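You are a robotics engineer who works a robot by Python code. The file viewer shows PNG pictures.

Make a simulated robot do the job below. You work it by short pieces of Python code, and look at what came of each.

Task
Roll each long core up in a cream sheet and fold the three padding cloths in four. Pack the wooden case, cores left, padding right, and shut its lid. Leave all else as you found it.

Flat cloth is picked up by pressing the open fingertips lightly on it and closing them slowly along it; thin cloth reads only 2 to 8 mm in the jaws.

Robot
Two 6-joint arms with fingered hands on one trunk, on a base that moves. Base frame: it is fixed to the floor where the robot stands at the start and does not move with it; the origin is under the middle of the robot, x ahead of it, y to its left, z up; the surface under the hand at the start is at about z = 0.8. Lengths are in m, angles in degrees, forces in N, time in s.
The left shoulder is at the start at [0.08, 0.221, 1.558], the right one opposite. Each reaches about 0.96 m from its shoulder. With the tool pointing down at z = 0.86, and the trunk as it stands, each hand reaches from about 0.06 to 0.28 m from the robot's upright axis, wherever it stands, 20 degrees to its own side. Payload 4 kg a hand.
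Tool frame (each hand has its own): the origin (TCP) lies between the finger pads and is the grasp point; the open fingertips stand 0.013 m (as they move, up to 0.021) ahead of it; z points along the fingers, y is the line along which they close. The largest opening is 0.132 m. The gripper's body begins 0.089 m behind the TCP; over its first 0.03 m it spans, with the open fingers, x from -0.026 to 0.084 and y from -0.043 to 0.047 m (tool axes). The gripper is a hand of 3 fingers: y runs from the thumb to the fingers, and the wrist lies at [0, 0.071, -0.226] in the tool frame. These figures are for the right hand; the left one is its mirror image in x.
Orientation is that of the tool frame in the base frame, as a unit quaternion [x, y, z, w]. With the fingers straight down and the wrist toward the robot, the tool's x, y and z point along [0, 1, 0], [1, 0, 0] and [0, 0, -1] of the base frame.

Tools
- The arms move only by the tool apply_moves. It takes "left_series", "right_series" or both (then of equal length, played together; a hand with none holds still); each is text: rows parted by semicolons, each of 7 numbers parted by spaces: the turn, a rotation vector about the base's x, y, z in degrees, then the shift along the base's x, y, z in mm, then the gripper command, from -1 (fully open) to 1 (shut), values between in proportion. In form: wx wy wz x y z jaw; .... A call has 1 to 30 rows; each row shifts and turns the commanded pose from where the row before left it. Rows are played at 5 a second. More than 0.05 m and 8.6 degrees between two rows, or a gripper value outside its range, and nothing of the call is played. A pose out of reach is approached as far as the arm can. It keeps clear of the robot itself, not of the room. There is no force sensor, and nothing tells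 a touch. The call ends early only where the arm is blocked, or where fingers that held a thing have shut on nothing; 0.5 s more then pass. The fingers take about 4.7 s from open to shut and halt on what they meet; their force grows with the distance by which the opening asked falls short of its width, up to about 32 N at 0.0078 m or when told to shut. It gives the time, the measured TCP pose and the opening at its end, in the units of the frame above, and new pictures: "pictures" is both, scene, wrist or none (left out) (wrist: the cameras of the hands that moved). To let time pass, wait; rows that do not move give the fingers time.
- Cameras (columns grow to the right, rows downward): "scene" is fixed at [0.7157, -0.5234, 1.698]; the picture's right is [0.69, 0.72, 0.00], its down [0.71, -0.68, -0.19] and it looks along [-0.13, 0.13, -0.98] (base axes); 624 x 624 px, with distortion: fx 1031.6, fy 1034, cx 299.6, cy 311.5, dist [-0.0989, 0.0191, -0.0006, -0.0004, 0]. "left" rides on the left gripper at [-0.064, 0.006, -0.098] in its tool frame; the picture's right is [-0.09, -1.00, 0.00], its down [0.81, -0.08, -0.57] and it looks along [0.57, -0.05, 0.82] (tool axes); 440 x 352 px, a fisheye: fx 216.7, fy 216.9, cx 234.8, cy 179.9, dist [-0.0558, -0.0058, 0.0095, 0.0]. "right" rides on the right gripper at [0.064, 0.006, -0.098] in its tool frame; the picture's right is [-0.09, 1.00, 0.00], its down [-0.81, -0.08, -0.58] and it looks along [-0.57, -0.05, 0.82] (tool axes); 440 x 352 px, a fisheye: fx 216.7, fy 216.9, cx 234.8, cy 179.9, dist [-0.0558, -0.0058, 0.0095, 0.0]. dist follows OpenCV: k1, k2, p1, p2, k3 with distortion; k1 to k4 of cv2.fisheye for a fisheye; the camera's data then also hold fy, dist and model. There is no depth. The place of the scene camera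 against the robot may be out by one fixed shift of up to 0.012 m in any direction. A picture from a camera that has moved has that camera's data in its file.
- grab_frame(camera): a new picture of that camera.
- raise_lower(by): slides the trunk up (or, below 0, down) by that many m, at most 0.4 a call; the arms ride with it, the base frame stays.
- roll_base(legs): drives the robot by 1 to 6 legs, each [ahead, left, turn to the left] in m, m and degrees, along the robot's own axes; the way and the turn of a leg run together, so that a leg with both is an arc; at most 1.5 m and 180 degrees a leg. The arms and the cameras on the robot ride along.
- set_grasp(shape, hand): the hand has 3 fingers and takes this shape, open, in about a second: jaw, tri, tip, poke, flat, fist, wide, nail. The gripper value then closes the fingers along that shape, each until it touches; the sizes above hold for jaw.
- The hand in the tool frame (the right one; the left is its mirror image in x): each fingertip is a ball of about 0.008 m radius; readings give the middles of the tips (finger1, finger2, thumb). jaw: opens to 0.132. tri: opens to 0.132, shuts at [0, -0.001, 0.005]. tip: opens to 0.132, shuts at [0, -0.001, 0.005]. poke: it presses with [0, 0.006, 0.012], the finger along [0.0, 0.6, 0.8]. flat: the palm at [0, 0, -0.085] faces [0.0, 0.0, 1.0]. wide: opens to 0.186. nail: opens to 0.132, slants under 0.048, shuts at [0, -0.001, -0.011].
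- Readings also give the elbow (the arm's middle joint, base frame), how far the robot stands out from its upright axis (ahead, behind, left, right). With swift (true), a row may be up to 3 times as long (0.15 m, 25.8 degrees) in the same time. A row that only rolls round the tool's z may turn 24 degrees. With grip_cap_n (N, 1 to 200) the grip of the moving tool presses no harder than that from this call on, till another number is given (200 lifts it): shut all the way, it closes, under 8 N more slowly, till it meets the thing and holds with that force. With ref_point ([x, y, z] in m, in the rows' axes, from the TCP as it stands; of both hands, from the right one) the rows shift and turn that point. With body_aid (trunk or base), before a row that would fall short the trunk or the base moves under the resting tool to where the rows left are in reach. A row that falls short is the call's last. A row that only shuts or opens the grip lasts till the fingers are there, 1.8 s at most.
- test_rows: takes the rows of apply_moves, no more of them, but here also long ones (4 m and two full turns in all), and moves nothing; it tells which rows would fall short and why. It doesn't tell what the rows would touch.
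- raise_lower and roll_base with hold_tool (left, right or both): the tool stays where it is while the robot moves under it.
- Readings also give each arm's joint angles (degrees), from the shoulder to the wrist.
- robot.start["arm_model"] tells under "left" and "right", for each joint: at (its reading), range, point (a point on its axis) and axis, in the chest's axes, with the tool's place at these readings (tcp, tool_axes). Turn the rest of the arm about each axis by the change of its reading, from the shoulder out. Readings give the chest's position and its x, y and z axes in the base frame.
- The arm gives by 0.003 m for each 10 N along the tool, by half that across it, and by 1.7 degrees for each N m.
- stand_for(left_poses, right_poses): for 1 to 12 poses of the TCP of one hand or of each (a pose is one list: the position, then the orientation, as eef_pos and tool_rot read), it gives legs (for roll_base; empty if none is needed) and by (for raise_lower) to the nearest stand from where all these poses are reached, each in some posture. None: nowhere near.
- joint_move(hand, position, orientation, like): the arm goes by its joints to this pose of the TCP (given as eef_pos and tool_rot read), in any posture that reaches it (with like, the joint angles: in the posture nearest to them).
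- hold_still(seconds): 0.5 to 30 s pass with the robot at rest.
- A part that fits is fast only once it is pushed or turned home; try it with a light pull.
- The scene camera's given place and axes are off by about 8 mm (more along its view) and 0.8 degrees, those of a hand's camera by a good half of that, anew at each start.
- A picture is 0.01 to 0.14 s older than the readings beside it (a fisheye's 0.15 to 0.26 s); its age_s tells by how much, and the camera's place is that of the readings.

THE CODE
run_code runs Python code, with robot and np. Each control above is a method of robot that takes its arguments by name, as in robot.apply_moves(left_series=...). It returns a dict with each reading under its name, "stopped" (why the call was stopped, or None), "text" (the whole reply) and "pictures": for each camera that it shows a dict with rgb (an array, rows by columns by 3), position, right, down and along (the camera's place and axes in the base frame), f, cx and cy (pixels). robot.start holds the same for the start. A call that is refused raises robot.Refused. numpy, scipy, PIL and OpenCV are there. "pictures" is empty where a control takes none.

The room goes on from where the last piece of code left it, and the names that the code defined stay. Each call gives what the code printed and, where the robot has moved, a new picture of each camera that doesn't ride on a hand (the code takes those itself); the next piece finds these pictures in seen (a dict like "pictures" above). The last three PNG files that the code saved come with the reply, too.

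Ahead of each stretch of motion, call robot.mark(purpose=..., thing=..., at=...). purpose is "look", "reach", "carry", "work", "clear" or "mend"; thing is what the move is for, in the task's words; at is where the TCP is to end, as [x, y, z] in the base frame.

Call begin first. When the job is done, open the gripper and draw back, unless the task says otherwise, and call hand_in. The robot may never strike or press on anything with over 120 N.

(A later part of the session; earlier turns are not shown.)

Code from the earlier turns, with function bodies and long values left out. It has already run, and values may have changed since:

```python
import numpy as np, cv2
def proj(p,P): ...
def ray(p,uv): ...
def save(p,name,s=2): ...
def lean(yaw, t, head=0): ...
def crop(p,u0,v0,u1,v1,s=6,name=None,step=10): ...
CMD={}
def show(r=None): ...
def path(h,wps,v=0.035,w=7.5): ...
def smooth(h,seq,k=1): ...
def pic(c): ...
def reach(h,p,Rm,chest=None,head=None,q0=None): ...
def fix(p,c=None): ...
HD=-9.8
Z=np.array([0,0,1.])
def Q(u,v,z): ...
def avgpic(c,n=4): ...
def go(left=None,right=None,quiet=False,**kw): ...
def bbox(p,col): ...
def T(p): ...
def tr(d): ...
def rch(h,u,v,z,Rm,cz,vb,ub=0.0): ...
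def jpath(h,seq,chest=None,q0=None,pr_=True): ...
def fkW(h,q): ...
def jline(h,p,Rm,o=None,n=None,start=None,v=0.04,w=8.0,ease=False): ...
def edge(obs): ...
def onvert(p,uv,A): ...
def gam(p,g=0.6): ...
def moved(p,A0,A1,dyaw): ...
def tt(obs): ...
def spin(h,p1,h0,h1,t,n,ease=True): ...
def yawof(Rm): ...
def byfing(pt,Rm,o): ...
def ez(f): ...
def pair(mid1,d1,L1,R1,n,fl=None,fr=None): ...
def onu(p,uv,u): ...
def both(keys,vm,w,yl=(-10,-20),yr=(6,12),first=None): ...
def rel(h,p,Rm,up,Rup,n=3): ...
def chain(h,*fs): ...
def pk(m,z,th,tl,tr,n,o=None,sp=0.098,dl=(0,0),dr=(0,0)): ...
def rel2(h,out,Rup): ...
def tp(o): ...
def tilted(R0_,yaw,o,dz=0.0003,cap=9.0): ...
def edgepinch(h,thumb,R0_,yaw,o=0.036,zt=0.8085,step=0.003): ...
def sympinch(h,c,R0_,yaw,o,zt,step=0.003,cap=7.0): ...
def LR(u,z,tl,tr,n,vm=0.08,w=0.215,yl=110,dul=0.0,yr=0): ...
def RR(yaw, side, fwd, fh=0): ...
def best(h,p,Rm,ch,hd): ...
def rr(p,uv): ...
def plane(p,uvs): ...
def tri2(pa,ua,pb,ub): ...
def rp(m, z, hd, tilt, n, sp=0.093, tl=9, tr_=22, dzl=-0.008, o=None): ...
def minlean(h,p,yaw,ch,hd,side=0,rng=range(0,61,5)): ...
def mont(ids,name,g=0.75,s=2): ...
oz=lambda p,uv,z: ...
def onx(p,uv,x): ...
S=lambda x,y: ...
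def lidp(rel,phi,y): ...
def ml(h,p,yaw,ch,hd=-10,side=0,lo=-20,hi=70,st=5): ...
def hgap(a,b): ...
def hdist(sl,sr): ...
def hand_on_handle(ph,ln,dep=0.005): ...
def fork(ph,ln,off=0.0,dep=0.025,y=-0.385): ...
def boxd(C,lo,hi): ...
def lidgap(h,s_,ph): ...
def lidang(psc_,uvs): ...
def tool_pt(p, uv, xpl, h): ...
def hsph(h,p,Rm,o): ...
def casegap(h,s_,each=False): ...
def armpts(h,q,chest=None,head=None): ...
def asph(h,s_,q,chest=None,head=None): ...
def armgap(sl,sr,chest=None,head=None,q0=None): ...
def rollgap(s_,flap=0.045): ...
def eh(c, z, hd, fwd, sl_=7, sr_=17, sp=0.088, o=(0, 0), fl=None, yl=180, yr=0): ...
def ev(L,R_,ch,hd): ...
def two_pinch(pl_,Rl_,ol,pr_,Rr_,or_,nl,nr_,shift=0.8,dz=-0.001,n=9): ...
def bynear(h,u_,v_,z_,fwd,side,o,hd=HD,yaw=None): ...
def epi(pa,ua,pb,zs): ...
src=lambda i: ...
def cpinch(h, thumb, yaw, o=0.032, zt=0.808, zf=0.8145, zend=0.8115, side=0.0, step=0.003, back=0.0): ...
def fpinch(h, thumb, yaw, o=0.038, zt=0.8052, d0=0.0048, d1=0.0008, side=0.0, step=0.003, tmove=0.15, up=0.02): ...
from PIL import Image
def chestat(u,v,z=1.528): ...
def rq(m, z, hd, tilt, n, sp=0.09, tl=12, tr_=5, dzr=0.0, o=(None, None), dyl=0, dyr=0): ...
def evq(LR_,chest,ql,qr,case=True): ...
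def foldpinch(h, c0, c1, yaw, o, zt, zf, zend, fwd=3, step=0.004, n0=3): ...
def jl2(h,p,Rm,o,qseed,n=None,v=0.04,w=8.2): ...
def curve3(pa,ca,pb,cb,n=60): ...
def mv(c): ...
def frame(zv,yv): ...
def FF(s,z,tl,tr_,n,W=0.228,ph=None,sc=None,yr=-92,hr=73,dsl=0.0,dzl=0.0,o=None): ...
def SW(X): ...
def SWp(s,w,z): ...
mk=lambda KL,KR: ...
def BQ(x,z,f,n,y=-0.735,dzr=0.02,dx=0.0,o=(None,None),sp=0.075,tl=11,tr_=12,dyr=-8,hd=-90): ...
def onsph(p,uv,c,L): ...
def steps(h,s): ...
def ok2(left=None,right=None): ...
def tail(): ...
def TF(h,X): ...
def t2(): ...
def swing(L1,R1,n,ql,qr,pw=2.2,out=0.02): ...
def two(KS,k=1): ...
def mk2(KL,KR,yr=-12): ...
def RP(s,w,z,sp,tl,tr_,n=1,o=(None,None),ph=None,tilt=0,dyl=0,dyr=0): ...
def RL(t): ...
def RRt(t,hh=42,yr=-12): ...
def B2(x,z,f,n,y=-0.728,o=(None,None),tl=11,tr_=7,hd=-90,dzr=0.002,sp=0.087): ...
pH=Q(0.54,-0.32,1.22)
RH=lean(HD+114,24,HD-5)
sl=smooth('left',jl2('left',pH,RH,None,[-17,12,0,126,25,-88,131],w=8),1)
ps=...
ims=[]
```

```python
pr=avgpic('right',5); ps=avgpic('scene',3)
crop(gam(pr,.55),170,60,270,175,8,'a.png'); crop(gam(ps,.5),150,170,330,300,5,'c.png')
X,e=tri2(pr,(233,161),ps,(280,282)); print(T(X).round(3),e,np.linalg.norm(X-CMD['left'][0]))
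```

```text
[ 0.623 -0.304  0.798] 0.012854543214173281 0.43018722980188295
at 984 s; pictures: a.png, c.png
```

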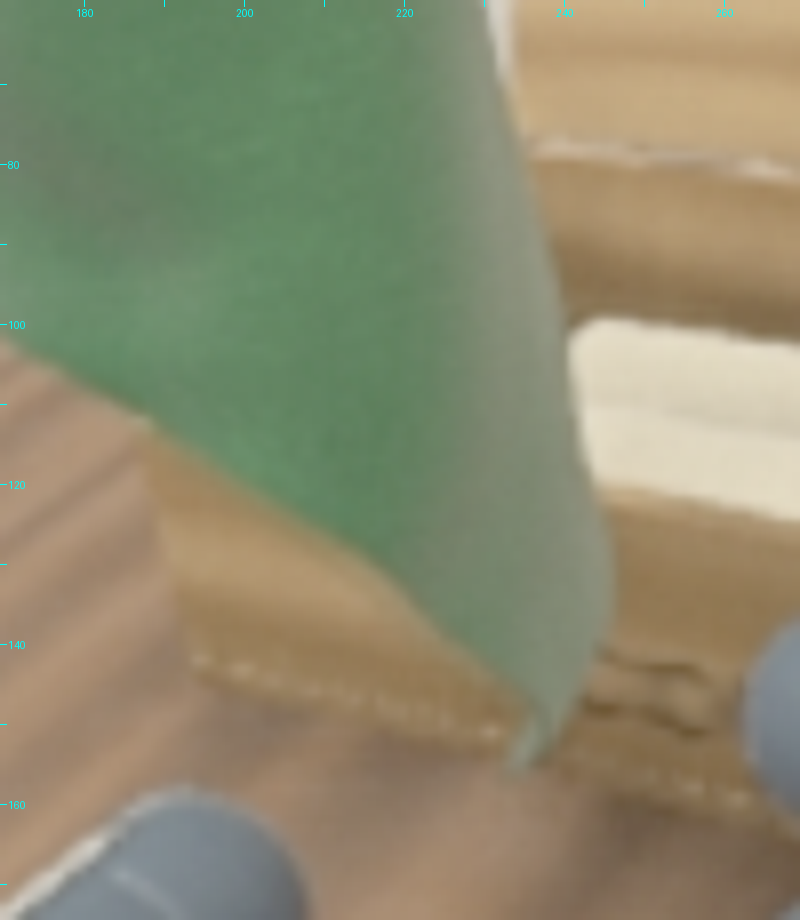

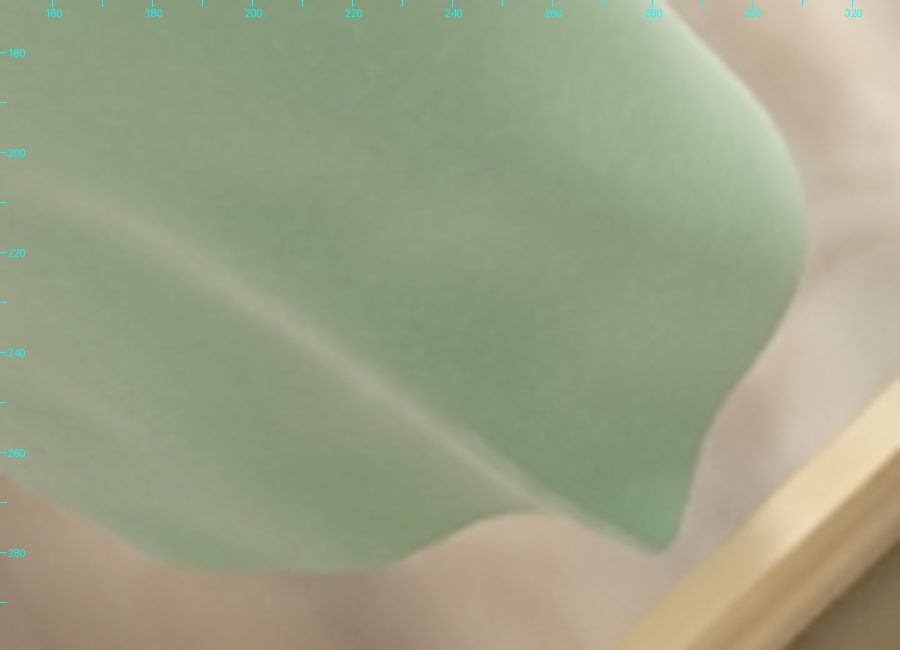

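```python
g=CMD['left'][0]; c=np.asarray(fix(pr)['position']); d=ray(pr,(234,156))[0]
for t in (0.26,0.28,0.30,0.32,0.34): print(T(c+t*d).round(3),round(float(np.linalg.norm(c+t*d-g)),3))
PRa=pr; g0=g.copy()
pH=Q(0.52,-0.355,1.31); sl=path('left',[(pH,None,None,7)]); _=jpath('left',sl[-1:])
RG=lean(HD+40-90,86,HD+40); pg=Q(0.475,-0.44,0.965)
sr=path('right',[(pg,RG,0.03,7)]); _=jpath('right',sr[-1:]); print(casegap('right',sr[-1]))
robot.mark(purpose='mend',thing='green padding cloth corner',at=pg.tolist())
if ok2(sl,sr):
    r=go(sl,sr); robot.hold_still(seconds=2)
    pr=avgpic('right',3); ps=pic('scene'); save(gam(pr),'r.png',2); crop(gam(pr,.55),150,20,330,200,5,'a.png')
```

```text
[ 0.537 -0.392  0.913] 0.315
[ 0.549 -0.382  0.9  ] 0.326
[ 0.56  -0.372  0.887] 0.337
[ 0.572 -0.362  0.875] 0.349
[ 0.583 -0.352  0.862] 0.362
[ 0.52  -0.355  1.31 ] [-20, 24, 0, 134, 24, -105, 143] 0.000
[ 0.475 -0.44   0.965] [8, -9, 0, 75, 88, -86, -21] 0.000
0.1217655674605973
7 rows: every row is in reach
left fingertips at the last pose, as now bent (base frame): [[0.462, -0.429, 1.31], [0.44, -0.437, 1.303], [0.452, -0.441, 1.31]]
right fingertips at the last pose, as now bent (base frame): [[0.408, -0.532, 0.977], [0.407, -0.533, 0.953], [0.383, -0.492, 0.965]]
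t 987.0 stopped None base [-0.0699, -0.3782, -9.5] chest z 1.5282
left [ 0.4507 -0.4381  1.3106] err mm [-1.3  0.2  0.6] ang 0.3 open 0.002 q [-20, 23, 0, 135, 24, -106, 144]
right [ 0.3917 -0.5152  0.9648] err mm [-1.5 -0.8 -0.2] ang 0.3 open 0.0289 q [7, -11, 0, 77, 88, -86, -21]
at 990 s; pictures: scene, r.png, a.png
```

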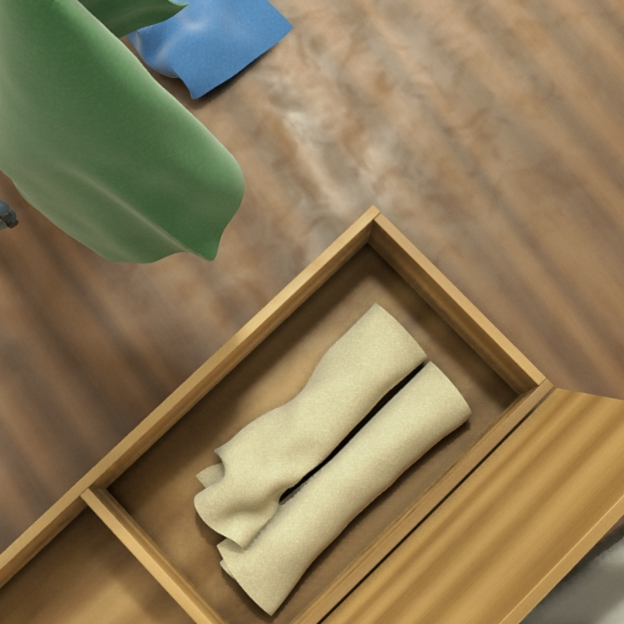

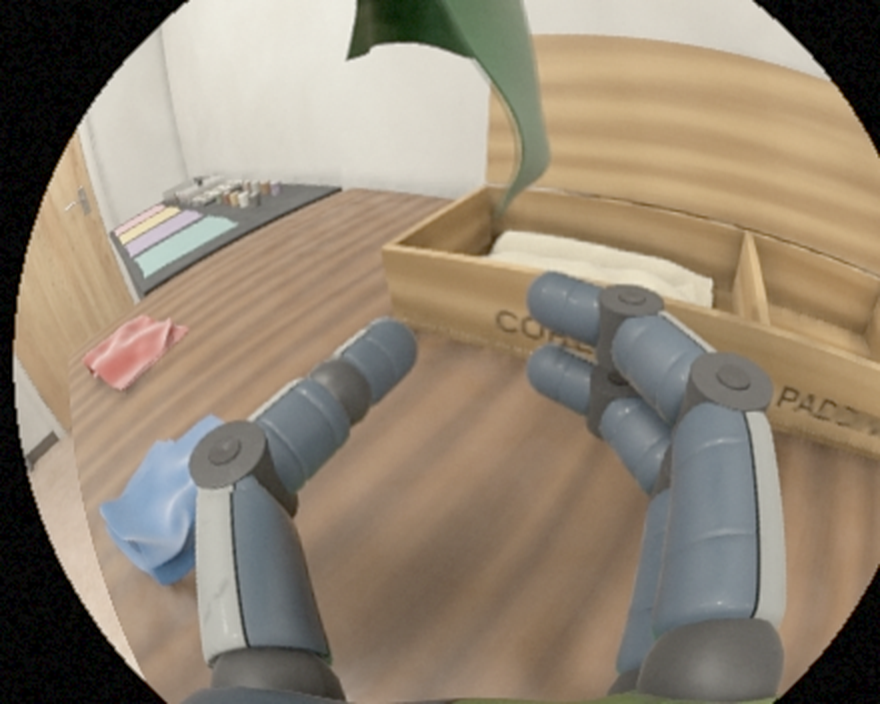

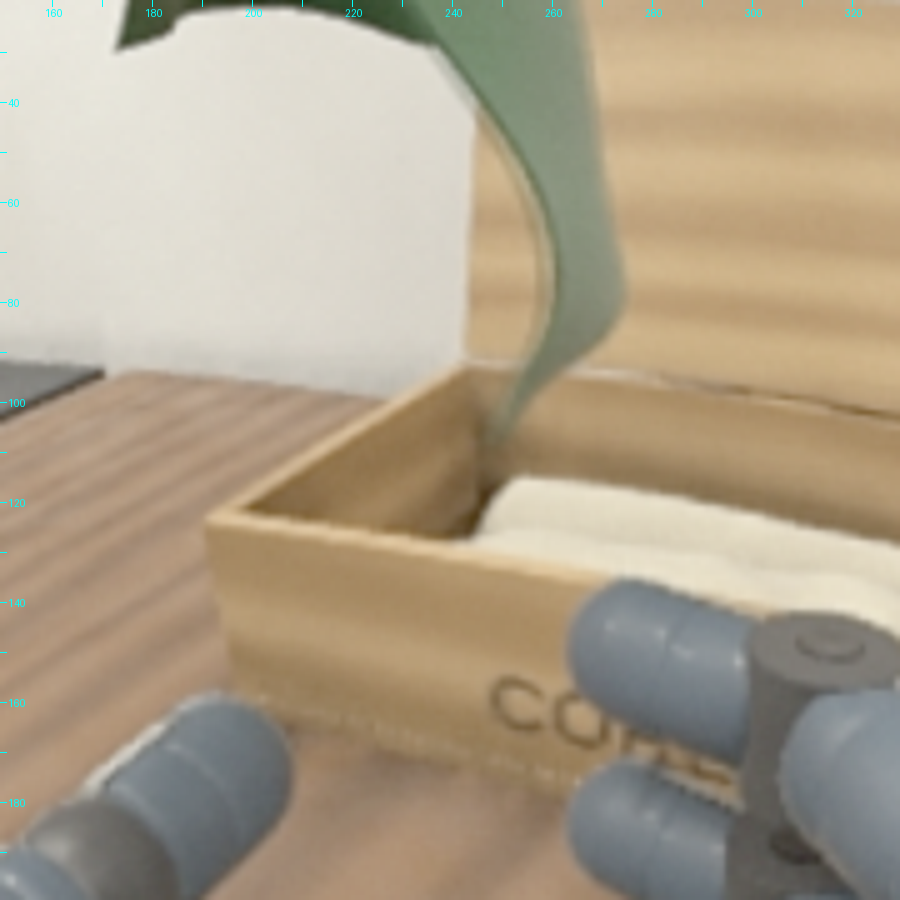

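```python
def tri_r(ca,da,cb,db):
    t=np.linalg.lstsq(np.array([da,-db]).T,cb-ca,rcond=None)[0]; A_,B_=ca+t[0]*da,cb+t[1]*db; return (A_+B_)/2,np.linalg.norm(A_-B_)
def tri_s(pa,ua,sh,pb,ub): return tri_r(np.asarray(fix(pa)['position'])+sh,ray(pa,ua)[0],np.asarray(fix(pb)['position']),ray(pb,ub)[0])
pr=avgpic('right',4); crop(gam(pr,.55),200,20,300,130,8,'a.png')
sh=CMD['left'][0]-g0
X,e=tri_s(PRa,(234,156),sh,pr,(248,110)); print(T(X).round(3),e,np.linalg.norm(X-CMD['left'][0]),TF('right',X),proj(ps,X))
X2,e=tri_s(PRa,(246,135),sh,pr,(274,80)); print(T(X2).round(3),e,TF('right',X2),proj(ps,X2))
```

```text
[ 0.548 -0.398  0.968] 0.004080095597404341 0.34570856297965213 [[0.0088 0.0144 0.0822]] [107.5130428  224.61748209]
[ 0.575 -0.405  0.991] 0.0016268108526233472 [[0.0327 0.0377 0.0968]] [113.10368939 252.66779086]
at 990 s; pictures: a.png
```

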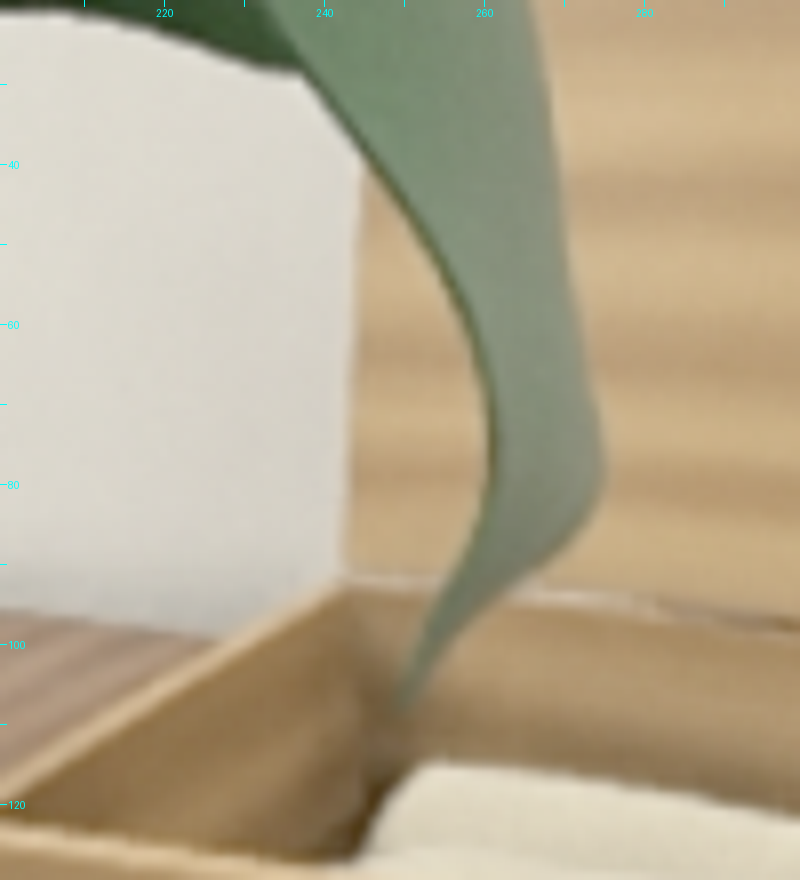

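```python
PRb=pr; RG=lean(HD+38-90,100,HD+38); zv=RG[:,2]; pg=X+0.012*Z-0.032*zv
sr=path('right',[(pg,RG,0.03,5)]); _=jpath('right',sr[-1:]); print(casegap('right',sr[-1]))
if ok2(None,sr):
    r=go(None,sr); pr=avgpic('right',4); crop(gam(pr,.55),170,50,300,200,6,'a.png'); print(proj(pr,X),proj(pr,X2))
```

```text
[ 0.523 -0.417  0.975] [1, 2, 0, 54, 102, -86, -41] 0.000
0.07627975002587295
5 rows: every row is in reach
right fingertips at the last pose, as now bent (base frame): [[0.456, -0.52, 0.987], [0.459, -0.518, 0.963], [0.435, -0.478, 0.975]]
t 991.4 stopped None base [-0.0699, -0.3782, -9.5] chest z 1.5282
left [ 0.451  -0.4382  1.3104] err mm [-1.   0.1  0.4] ang 0.3 open 0.002 q [-20, 23, 0, 135, 24, -106, 144]
right [ 0.4425 -0.5014  0.9742] err mm [-1.6 -1.2 -0.3] ang 0.2 open 0.029 q [1, 0, 0, 57, 102, -85, -41]
[235.88557084 162.37631084] [263.84736545 123.49380002]
at 991 s; pictures: scene, a.png
```

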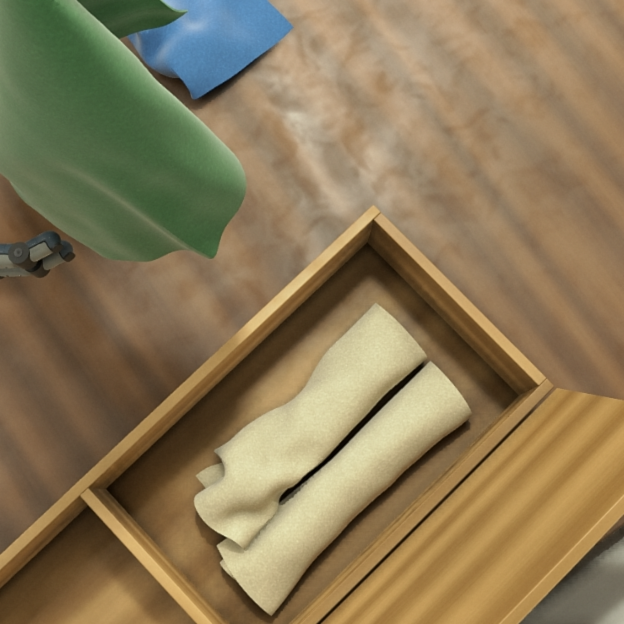

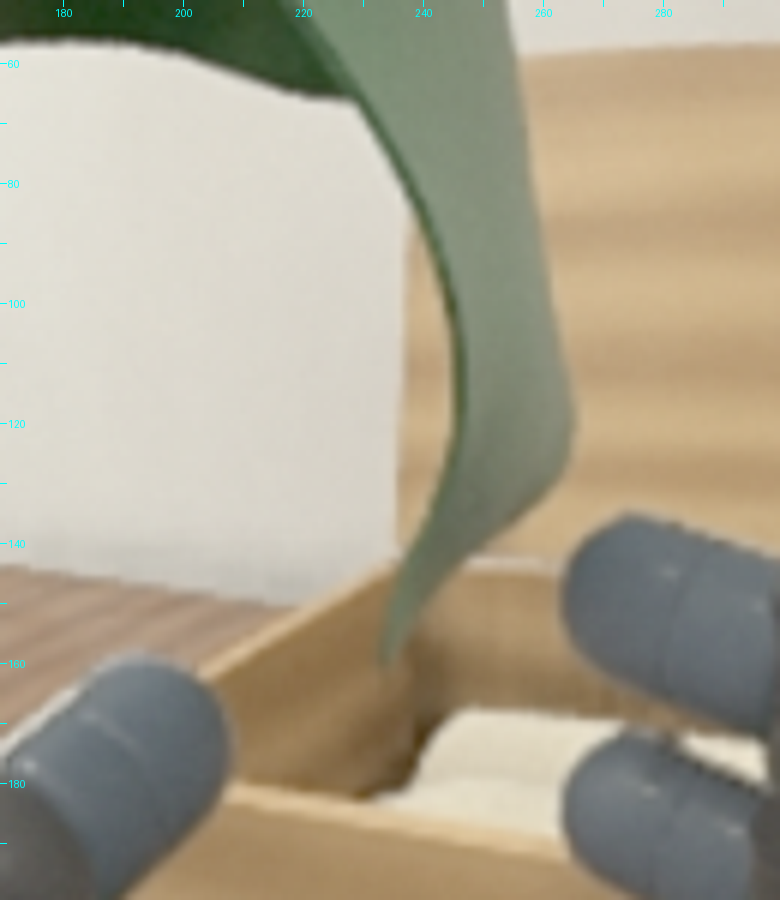

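```python
X,e=tri2(PRb,(249,109.5),pr,(233.5,161)); print(T(X).round(3),e,np.linalg.norm(X-CMD['left'][0]),TF('right',X))
E=curve3(pr,[(238,143),(244,128),(246,112),(243,95)],PRb,[(249,109.5),(253,99),(258,90),(261,78),(260,65),(254,52),(246,41),(238,29)]); print(TF('right',E))
E=curve3(pr,[(245,143),(255,136),(263,128)],PRb,[(249,109.5),(257,98),(265,91),(272,86),(275,78)]); print(TF('right',E))
```

```text
[ 0.536 -0.405  0.975] 0.001532643913583417 0.3394529123100309 [[-0.003  -0.0011  0.0179]]
[238. 143.] [255.  95.] [ 0.52  -0.423  0.993] 0.0
[244. 128.] [260.  84.] [ 0.527 -0.422  0.999] 0.0001
[246. 112.] [261.  72.] [ 0.534 -0.419  1.006] 0.0
[243.  95.] [256.  57.] [ 0.56  -0.399  1.014] 0.0
[[ 0.0193  0.0033 -0.0021]
 [ 0.0241  0.0068  0.0048]
 [ 0.0298  0.0086  0.0135]
 [ 0.032   0.0085  0.0464]]
[245. 143.] [260.  95.] [ 0.522 -0.426  0.993] 0.0
[255. 136.] [267.  90.] [ 0.538 -0.421  0.992] 0.0
[263. 128.] [273.  84.] [ 0.546 -0.422  0.995] 0.0
[[ 0.019   0.0066 -0.0022]
 [ 0.0158  0.0126  0.0126]
 [ 0.0178  0.0179  0.0187]]
at 991 s; pictures: none, as the robot has not moved
```

```python
X3,e=tri_s(PRa,(234,156),sh,pr,(233.5,161)); print(TF('right',X3),e)
p0,R0_,_=CMD['right']; pg=p0+R0_@np.array([0.0125,0.005,0.025])
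sr=path('right',[(pg,None,0.026,4)])
if ok2(None,sr): r=go(None,sr)
PRc=pr; pr=avgpic('right',3); crop(gam(pr,.55),170,80,310,240,6,'a.png'); ps=pic('scene'); crop(gam(ps,.5),0,170,170,300,5,'c.png')
```

```text
[[-0.0061  0.0005  0.0248]] 0.003744232004608219
4 rows: every row is in reach
right fingertips at the last pose, as now bent (base frame): [[0.478, -0.514, 1.004], [0.481, -0.512, 0.98], [0.457, -0.472, 0.992]]
t 992.7 stopped None base [-0.0699, -0.3782, -9.5] chest z 1.5282
left [ 0.4507 -0.4381  1.3106] err mm [-1.3  0.2  0.6] ang 0.3 open 0.002 q [-20, 23, 0, 135, 24, -106, 144]
right [ 0.4644 -0.4944  0.9909] err mm [-1.8 -0.4 -0.3] ang 0.3 open 0.0258 q [-1, 2, 0, 59, 103, -83, -38]
at 994 s; pictures: scene, a.png, c.png
```

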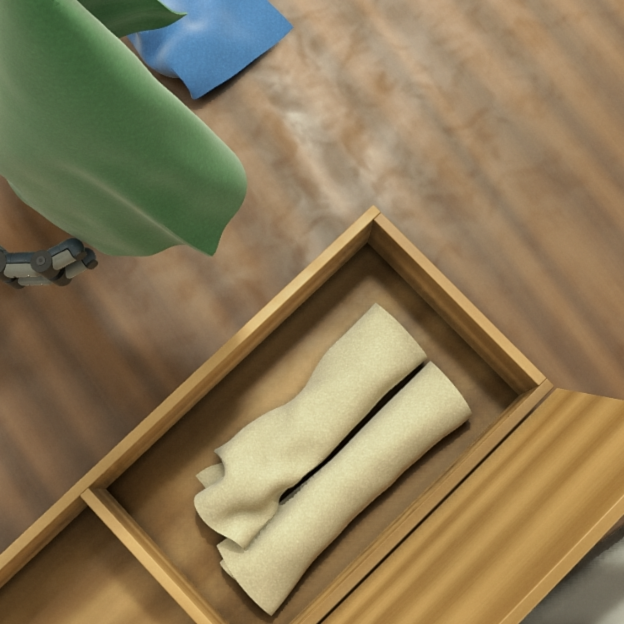

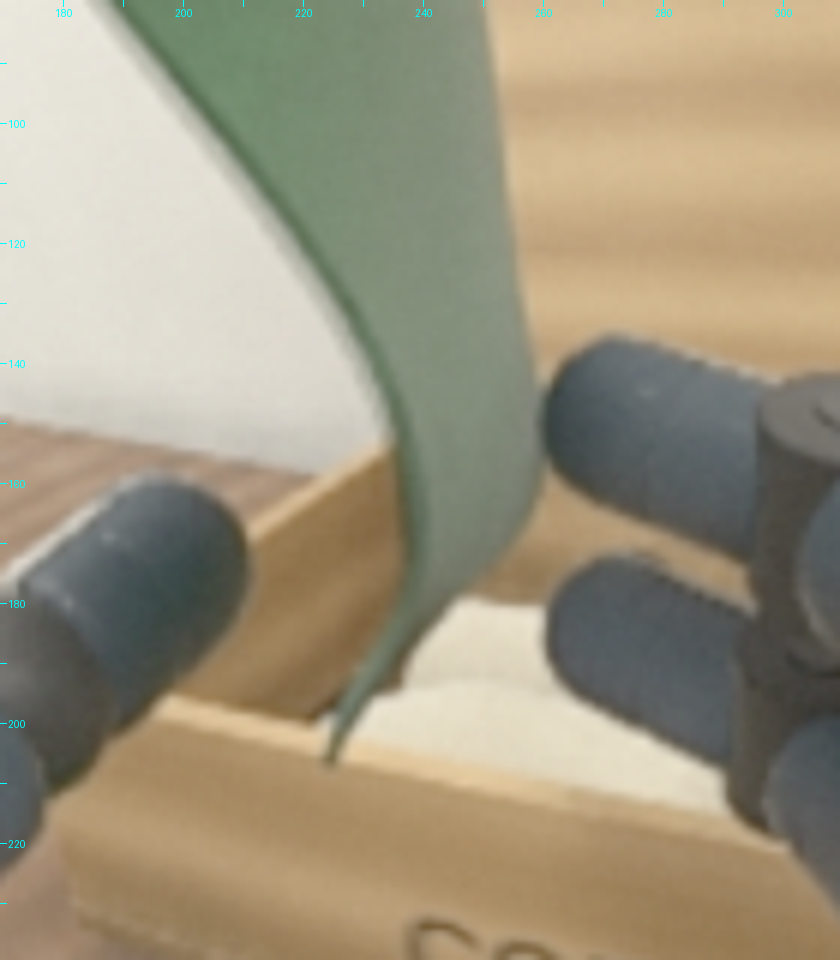

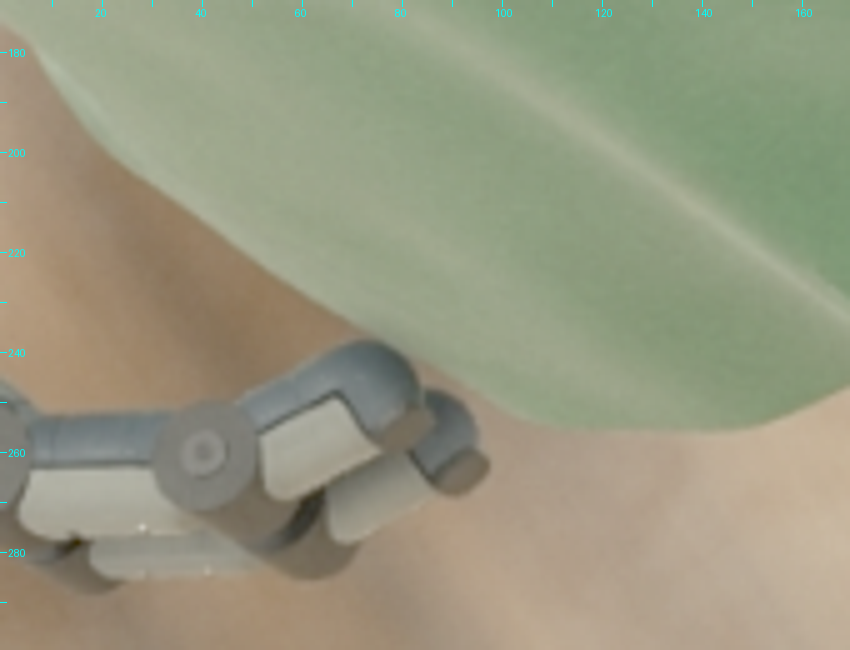

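```python
X,e=tri2(PRc,(233.5,161),pr,(224.5,207.5)); t=TF('right',X)[0]; print(t,e)
p0,R0_,_=CMD['right']; dx=np.clip(t[0]+0.021,-0.008,0.008); dz=np.clip(t[2]+0.003,-0.01,0.02); print(dx,dz)
sr=path('right',[(p0+R0_@np.array([dx,0,dz]),None,0.018,2),(None,None,0.0,4),(None,None,None,2)])
if ok2(None,sr): r=go(None,sr)
pr=avgpic('right',3); save(gam(pr),'r.png',2)
```

```text
[-0.008  -0.006  -0.0181] 0.0013593253325658433
0.008 -0.01
8 rows: every row is in reach
right fingertips at the last pose, as now bent (base frame): [[0.467, -0.517, 1.01], [0.471, -0.515, 0.986], [0.448, -0.479, 0.998]]
t 996.2 stopped None base [-0.0699, -0.3782, -9.5] chest z 1.5282
left [ 0.4506 -0.438   1.3106] err mm [-1.4  0.3  0.6] ang 0.3 open 0.002 q [-20, 23, 0, 135, 24, -106, 144]
right [ 0.4542 -0.5     0.997 ] err mm [-2.1 -0.6 -0.3] ang 0.3 open 0.0082 q [0, 0, 0, 62, 102, -84, -36]
at 998 s; pictures: scene, r.png
```

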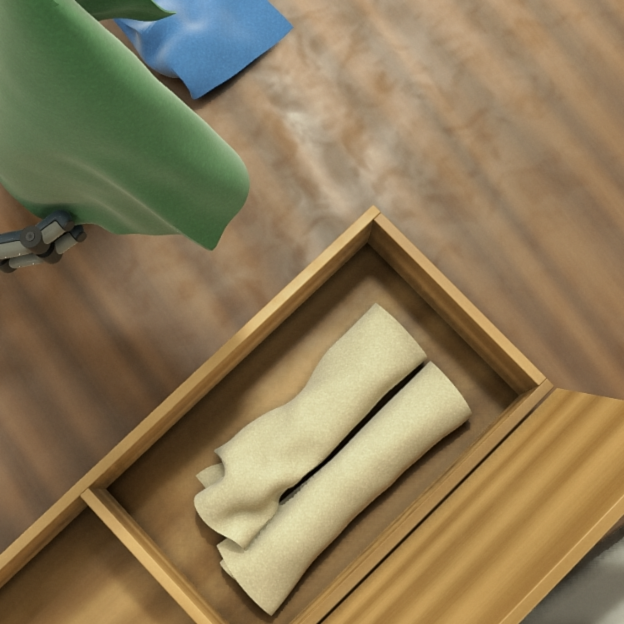

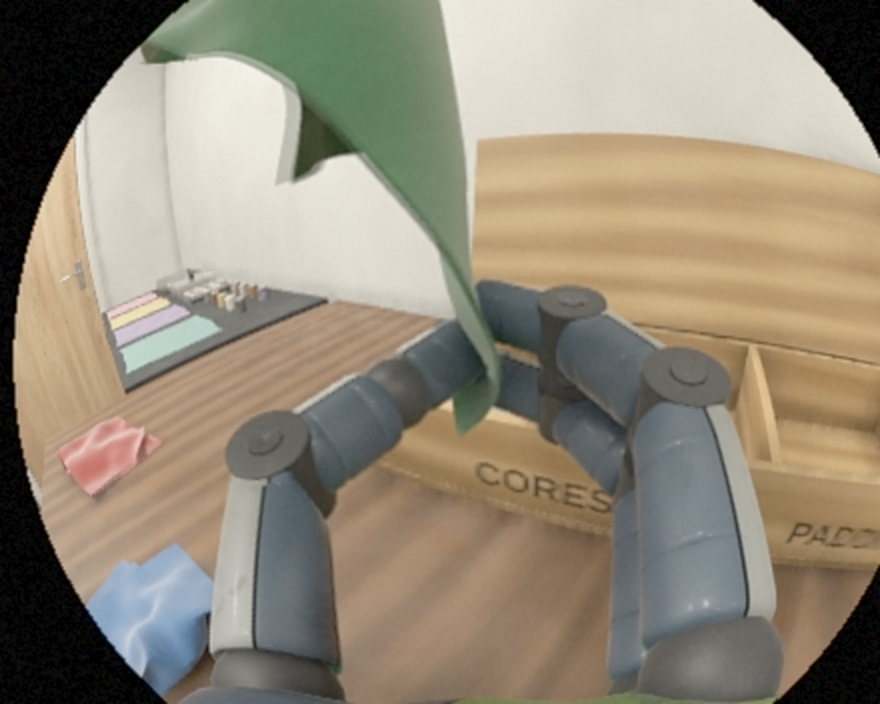

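```python
pH=Q(0.545,-0.44,1.22); RH=lean(HD-52,58,HD-2)
pLv=Q(0.44,-0.295,1.0); RLv=lean(HD-38+90,78,HD-38)
sr=smooth('right',path('right',[(Q(0.535,-0.45,1.07),lean(HD-52,85,HD+32),None,5),(Q(0.54,-0.455,1.16),lean(HD-52,68,HD+15),None,6),(pH,RH,None,6)]),1)
sl=smooth('left',path('left',[(Q(0.52,-0.29,1.22),lean(HD+100,32,HD-12),None,5),(Q(0.51,-0.275,1.10),lean(HD+80,45,HD-25),None,6),(Q(0.505,-0.275,1.075),lean(HD+72,50,HD-28),0.03,5),(Q(0.46,-0.26,1.04),lean(HD+60,66,HD-34),0.035,3),(pLv,RLv,0.028,3)]),1)
sl=[(p,R_,0.0 if i<11 else o) for i,(p,R_,o) in enumerate(sl)]
g=armgap(sl,sr); print(g,[round(float(np.linalg.norm(a[0]-b[0])),2) for a,b in zip(sl,sr)])
robot.mark(purpose='mend',thing='green padding cloth',at=pH.tolist())
if ok2(sl,sr) and g.min()>0.015:
    r=go(sl,sr); robot.hold_still(seconds=2)
    pl=avgpic('left',3); pr=avgpic('right',3); ps=pic('scene')
    save(gam(pl),'l.png',2); save(gam(pr),'r.png',2)
```

```text
[0.243 0.224 0.21  0.198 0.184 0.165 0.147 0.13  0.118 0.113 0.116 0.117
 0.119 0.122 0.127 0.137 0.156 0.175 0.193 0.203 0.21  0.22 ] [0.29, 0.27, 0.25, 0.23, 0.22, 0.2, 0.19, 0.18, 0.18, 0.18, 0.19, 0.2, 0.2, 0.21, 0.21, 0.22, 0.24]
22 rows: every row is in reach
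left fingertips at the last pose, as now bent (base frame): [[0.391, -0.366, 1.012], [0.385, -0.363, 0.988], [0.38, -0.368, 1.001]]
right fingertips at the last pose, as now bent (base frame): [[0.47, -0.526, 1.229], [0.457, -0.539, 1.214], [0.46, -0.523, 1.217]]
t 1003.8 stopped None base [-0.0699, -0.3782, -9.5] chest z 1.5282
left [ 0.382  -0.3644  1.0006] err mm [-1.4  1.2  0.6] ang 0.3 open 0.0294 q [15, -19, 0, 96, 80, -92, -6]
right [ 0.4606 -0.5272  1.2199] err mm [-1.6 -0.9 -0.1] ang 0.2 open 0.0052 q [-21, 2, 0, 134, 16, -98, 66]
at 1009 s; pictures: scene, l.png, r.png
```

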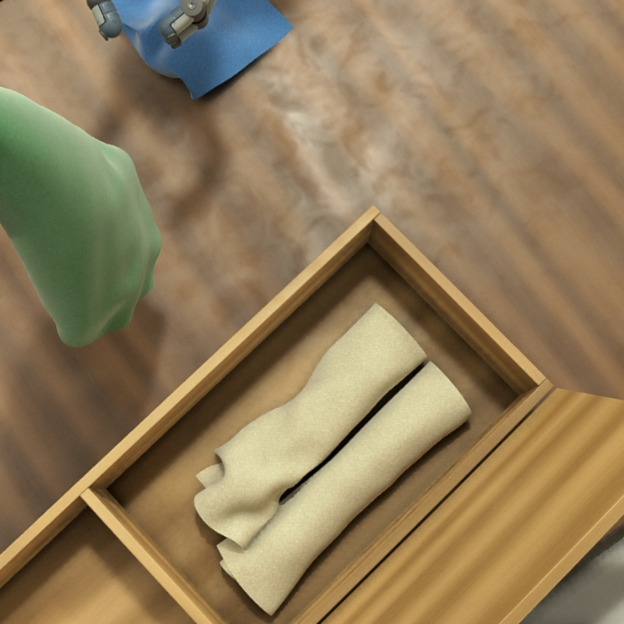

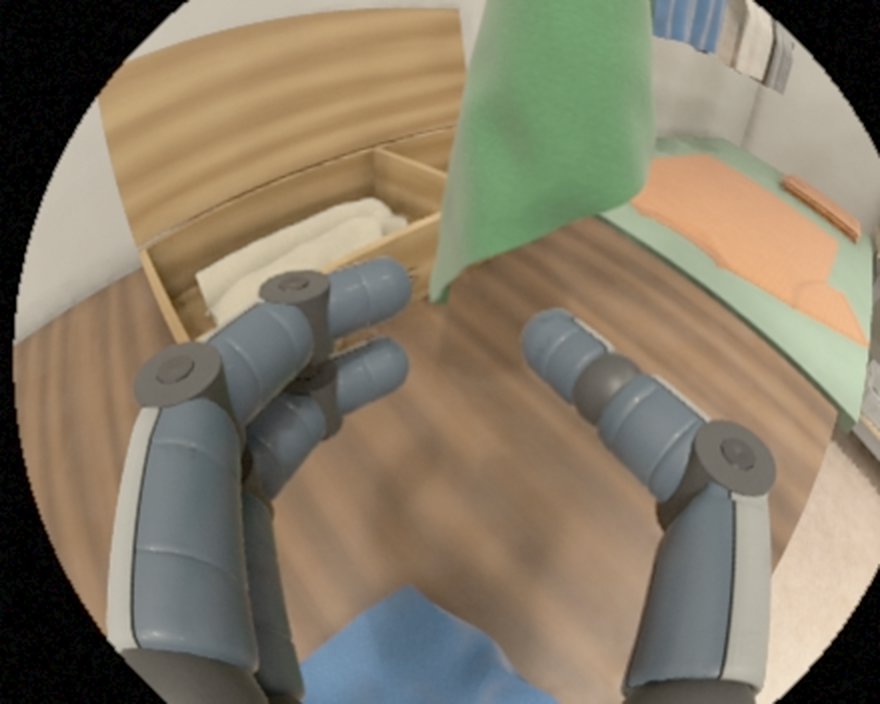

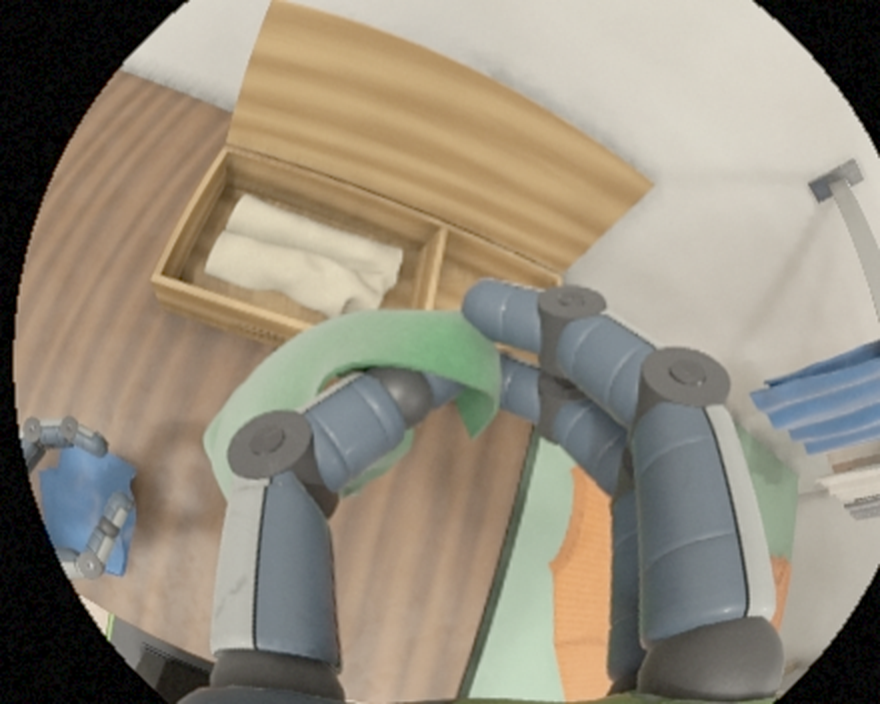

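```python
pr=avgpic('right',5); crop(gam(pr,.55),90,140,260,270,6,'a.png')
for uv in [(170,248),(205,218),(102,220)]: print(uv,[T(oz(pr,uv,z)).round(3).tolist() for z in (1.03,0.99,0.95)])
for yw,t,hh in [(-135,30,-30),(-130,25,-10),(-140,20,0),(-150,20,20)]:
    q,e=reach('right',Q(0.555,-0.44,1.215),lean(HD+yw,t,HD+hh),q0=[-20,10,0,125,15,-90,140]); print(yw,t,hh,np.round(q).astype(int).tolist(),round(e,4))
```

```text
(170, 248) [[0.503, -0.462, 1.03], [0.505, -0.47, 0.99], [0.507, -0.478, 0.95]]
(205, 218) [[0.562, -0.495, 1.03], [0.572, -0.508, 0.99], [0.582, -0.52, 0.95]]
(102, 220) [[0.499, -0.363, 1.03], [0.5, -0.358, 0.99], [0.502, -0.352, 0.95]]
-135 30 -30 [-26, 13, 0, 126, -5, -84, 148] 0.0
-130 25 -10 [-19, 12, 0, 127, 10, -84, 146] 0.0
-140 20 0 [-18, 13, 0, 127, 10, -84, 157] 0.0002
-150 20 20 [-16, 12, 0, 127, 10, -80, 169] 0.0
at 1009 s; pictures: a.png
```

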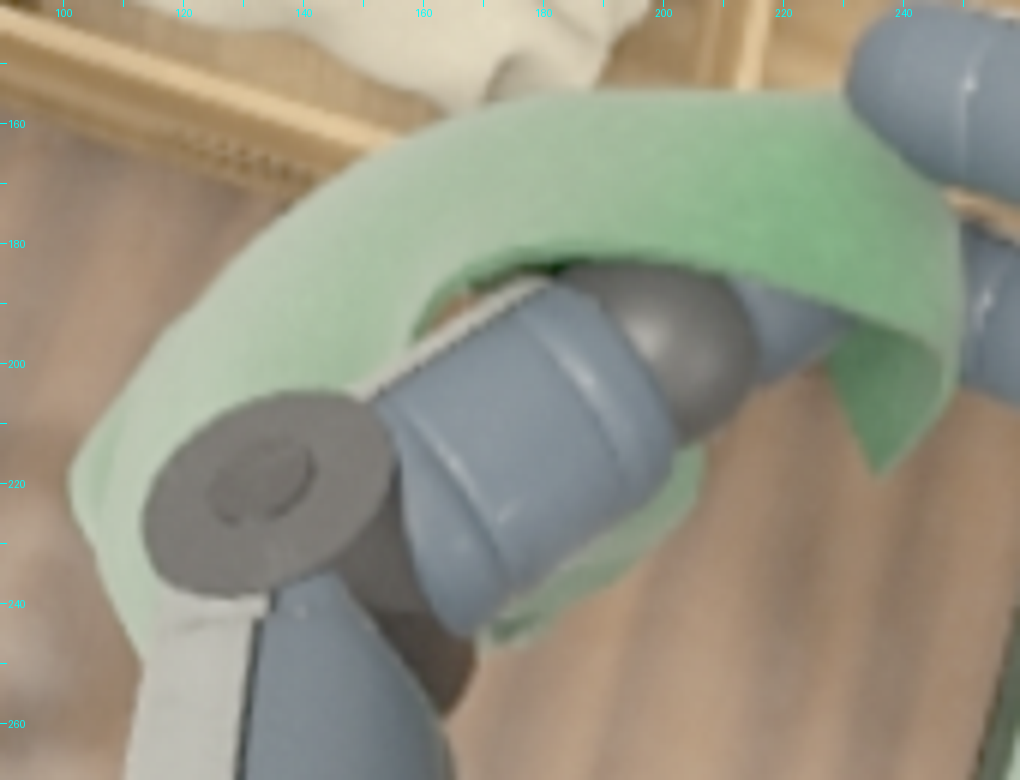

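```python
pH=Q(0.555,-0.45,1.22); RH=lean(HD-146,26,HD-22)
sr=smooth('right',jl2('right',pH,RH,None,[-22,12,0,126,3,-84,160],w=7),1); print(len(sr)); _=jpath('right',sr[-1:])
if ok2(None,sr):
    r=go(None,sr); robot.hold_still(seconds=2)
    pl=avgpic('left',3); pr=avgpic('right',3); ps=pic('scene')
    save(gam(pl),'l.png',2); save(gam(pr),'r.png',2)
```

```text
14
[ 0.555 -0.45   1.22 ] [-24, 12, 0, 127, -6, -82, 159] 0.000
14 rows: every row is in reach
right fingertips at the last pose, as now bent (base frame): [[0.468, -0.553, 1.22], [0.46, -0.532, 1.211], [0.472, -0.537, 1.22]]
t 1011.8 stopped None base [-0.0699, -0.3782, -9.5] chest z 1.5282
left [ 0.3824 -0.3644  1.0008] err mm [-1.   1.2  0.8] ang 0.3 open 0.0294 q [15, -19, 0, 96, 80, -92, -6]
right [ 0.4684 -0.5391  1.22  ] err mm [-1.9 -1.2  0. ] ang 0.5 open 0.005 q [-25, 11, 0, 129, -7, -83, 159]
at 1015 s; pictures: scene, l.png, r.png
```

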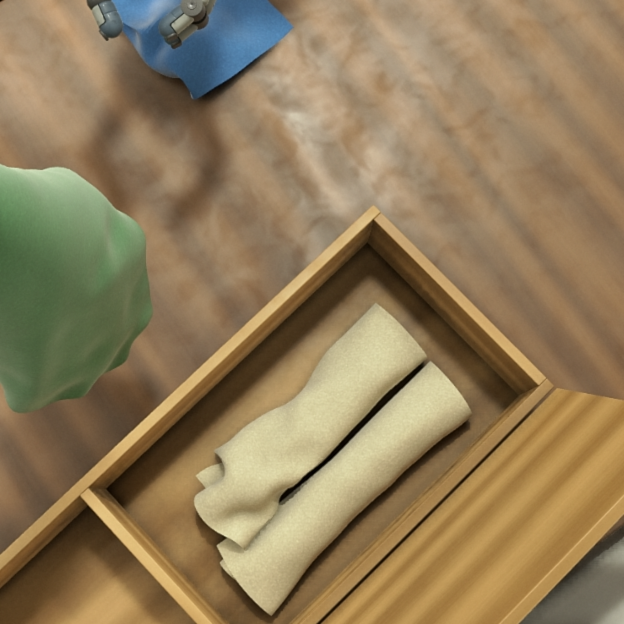

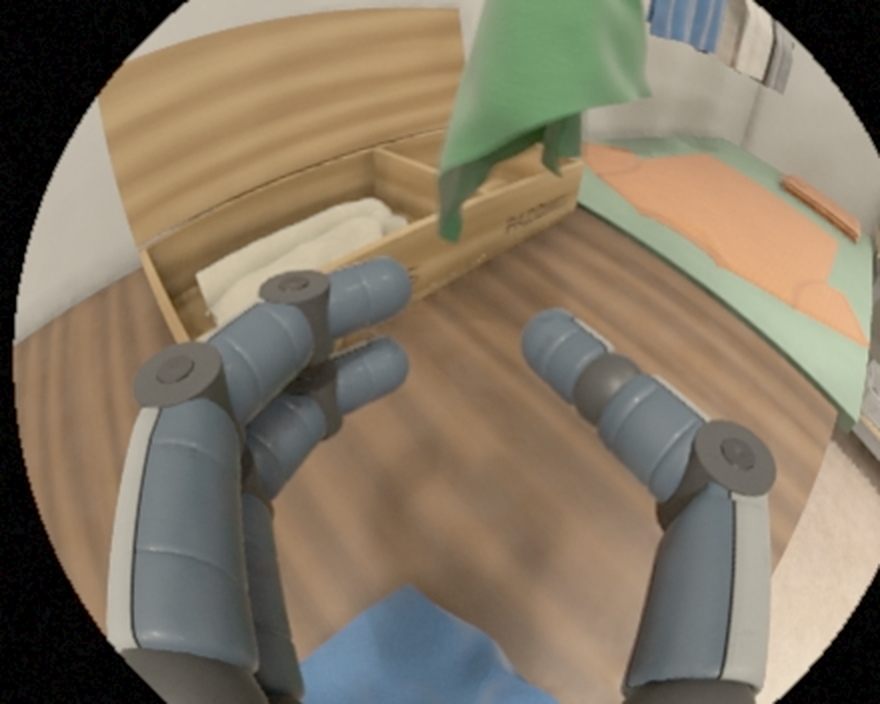

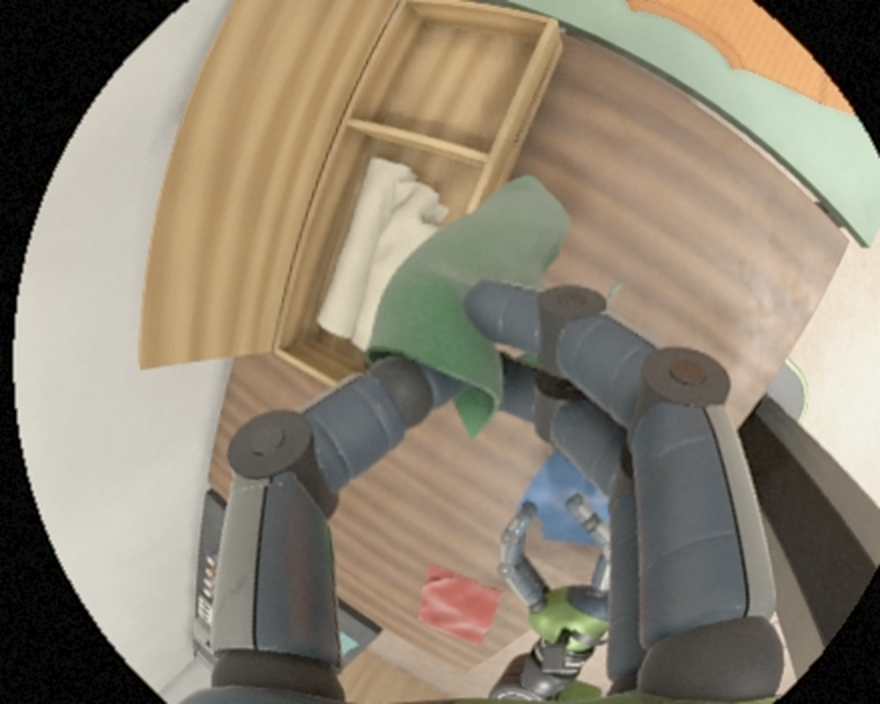

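```python
pH=Q(0.56,-0.44,1.21); RH=lean(HD-2,74,HD-12)
sr=smooth('right',jl2('right',pH,RH,None,[-25,0,0,130,-10,-105,10],w=7.5),1); print(len(sr)); _=jpath('right',sr[::5]+sr[-1:])
if ok2(None,sr):
    r=go(None,sr); robot.hold_still(seconds=2)
    pl=avgpic('left',3); pr=avgpic('right',3); ps=pic('scene')
    save(gam(pl),'l.png',2); save(gam(pr),'r.png',2)
```

```text
20
[ 0.555 -0.46   1.218] [-24, 12, 0, 127, -7, -83, 153] 0.000
[ 0.557 -0.493  1.221] [-27, 10, 0, 126, -13, -89, 120] 0.000
[ 0.564 -0.496  1.232] [-30, 8, 0, 125, -19, -95, 87] 0.000
[ 0.568 -0.47   1.229] [-33, 7, 0, 124, -26, -101, 54] 0.000
[ 0.56 -0.44  1.21] [-36, 5, 0, 123, -31, -106, 28] 0.000
20 rows: every row is in reach
right fingertips at the last pose, as now bent (base frame): [[0.483, -0.519, 1.213], [0.476, -0.542, 1.217], [0.475, -0.53, 1.206]]
t 1020.0 stopped None base [-0.0699, -0.3782, -9.5] chest z 1.5282
left [ 0.3824 -0.3644  1.0009] err mm [-1.   1.2  0.9] ang 0.3 open 0.0294 q [15, -19, 0, 96, 80, -92, -6]
right [ 0.475  -0.5297  1.2099] err mm [-1.9 -0.8 -0.1] ang 0.2 open 0.0049 q [-37, 4, 0, 124, -31, -106, 28]
at 1026 s; pictures: scene, l.png, r.png
```

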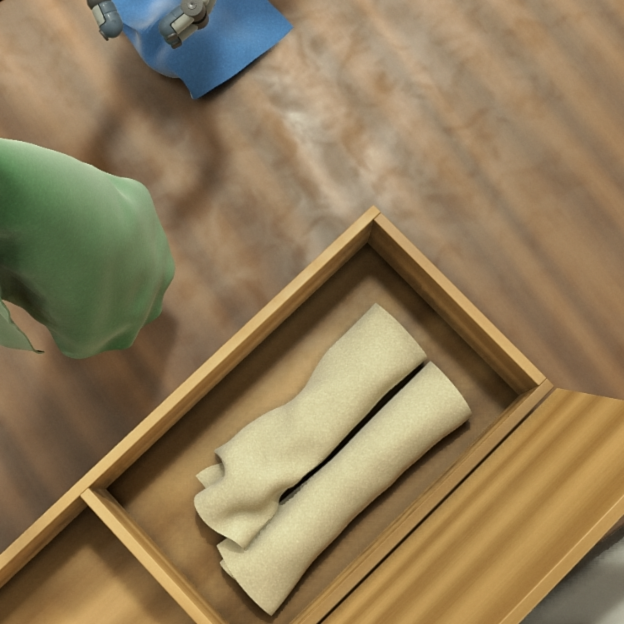

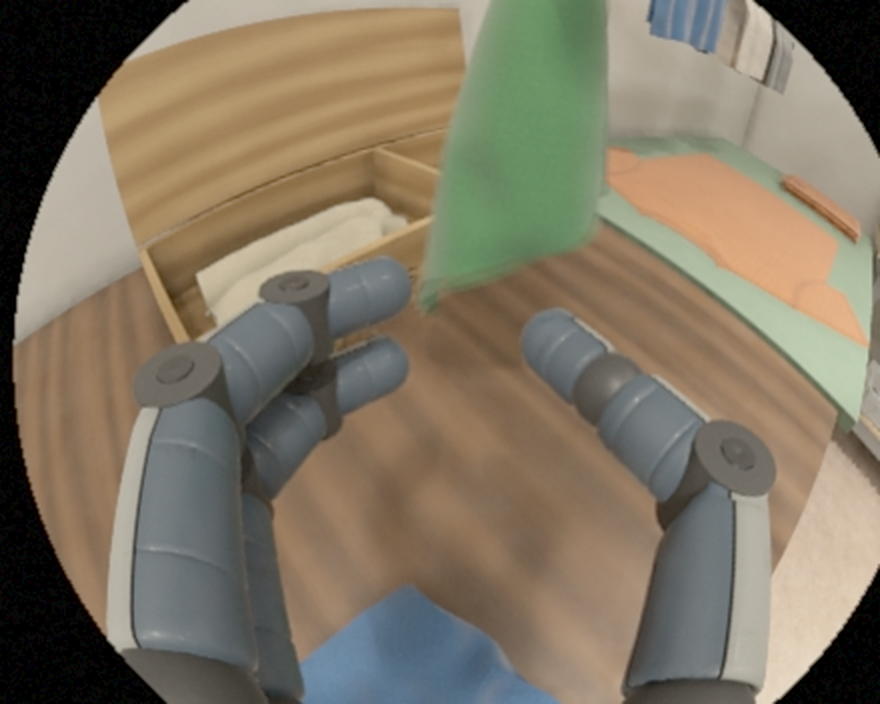

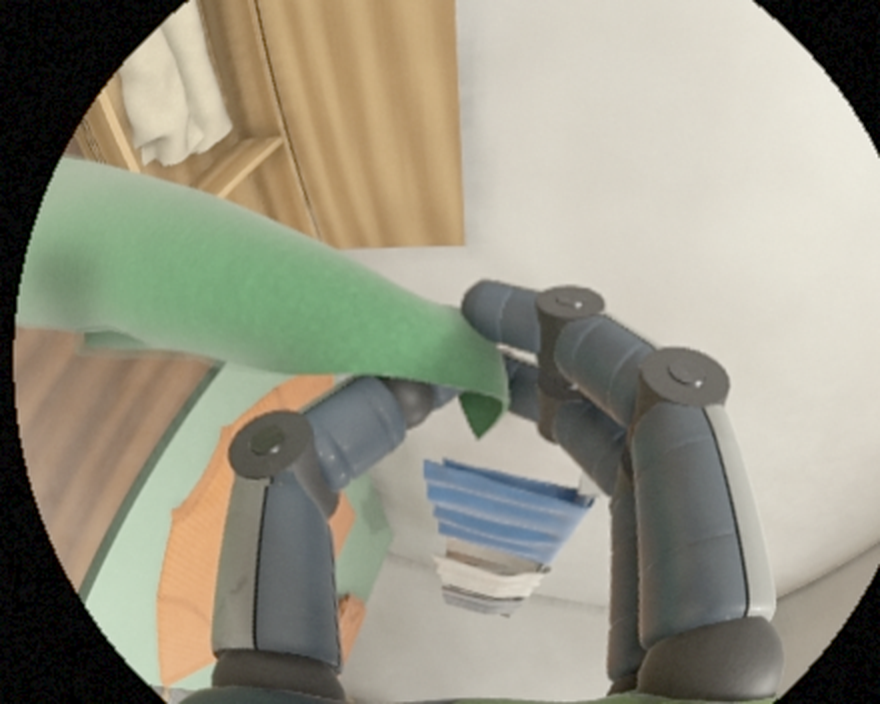

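```python
show()
pl=avgpic('left',3); pr=avgpic('right',3); ps=avgpic('scene',2)
crop(gam(ps,.5),0,120,200,380,4,'c.png',step=20); save(gam(pl),'l.png',2); crop(gam(pr,.55),0,70,270,230,4,'a.png')
for uv in [(42,352),(0,345),(0,300)]: print(uv,[T(oz(ps,uv,z)).round(3).tolist() for z in (1.05,1.0,0.96)])
```

```text
t 1020.0 stopped None base [-0.0699, -0.3782, -9.5] chest z 1.5282
left [ 0.3824 -0.3644  1.0009] err mm [-1.   1.2  0.9] ang 0.3 open 0.0294 q [15, -19, 0, 96, 80, -92, -6]
right [ 0.475  -0.5297  1.2099] err mm [-1.9 -0.8 -0.1] ang 0.2 open 0.0049 q [-37, 4, 0, 124, -31, -106, 28]
(42, 352) [[0.623, -0.477, 1.05], [0.61, -0.483, 1.0], [0.599, -0.488, 0.96]]
(0, 345) [[0.604, -0.497, 1.05], [0.589, -0.505, 1.0], [0.577, -0.511, 0.96]]
(0, 300) [[0.579, -0.482, 1.05], [0.562, -0.489, 1.0], [0.549, -0.494, 0.96]]
at 1027 s; pictures: c.png, l.png, a.png
```

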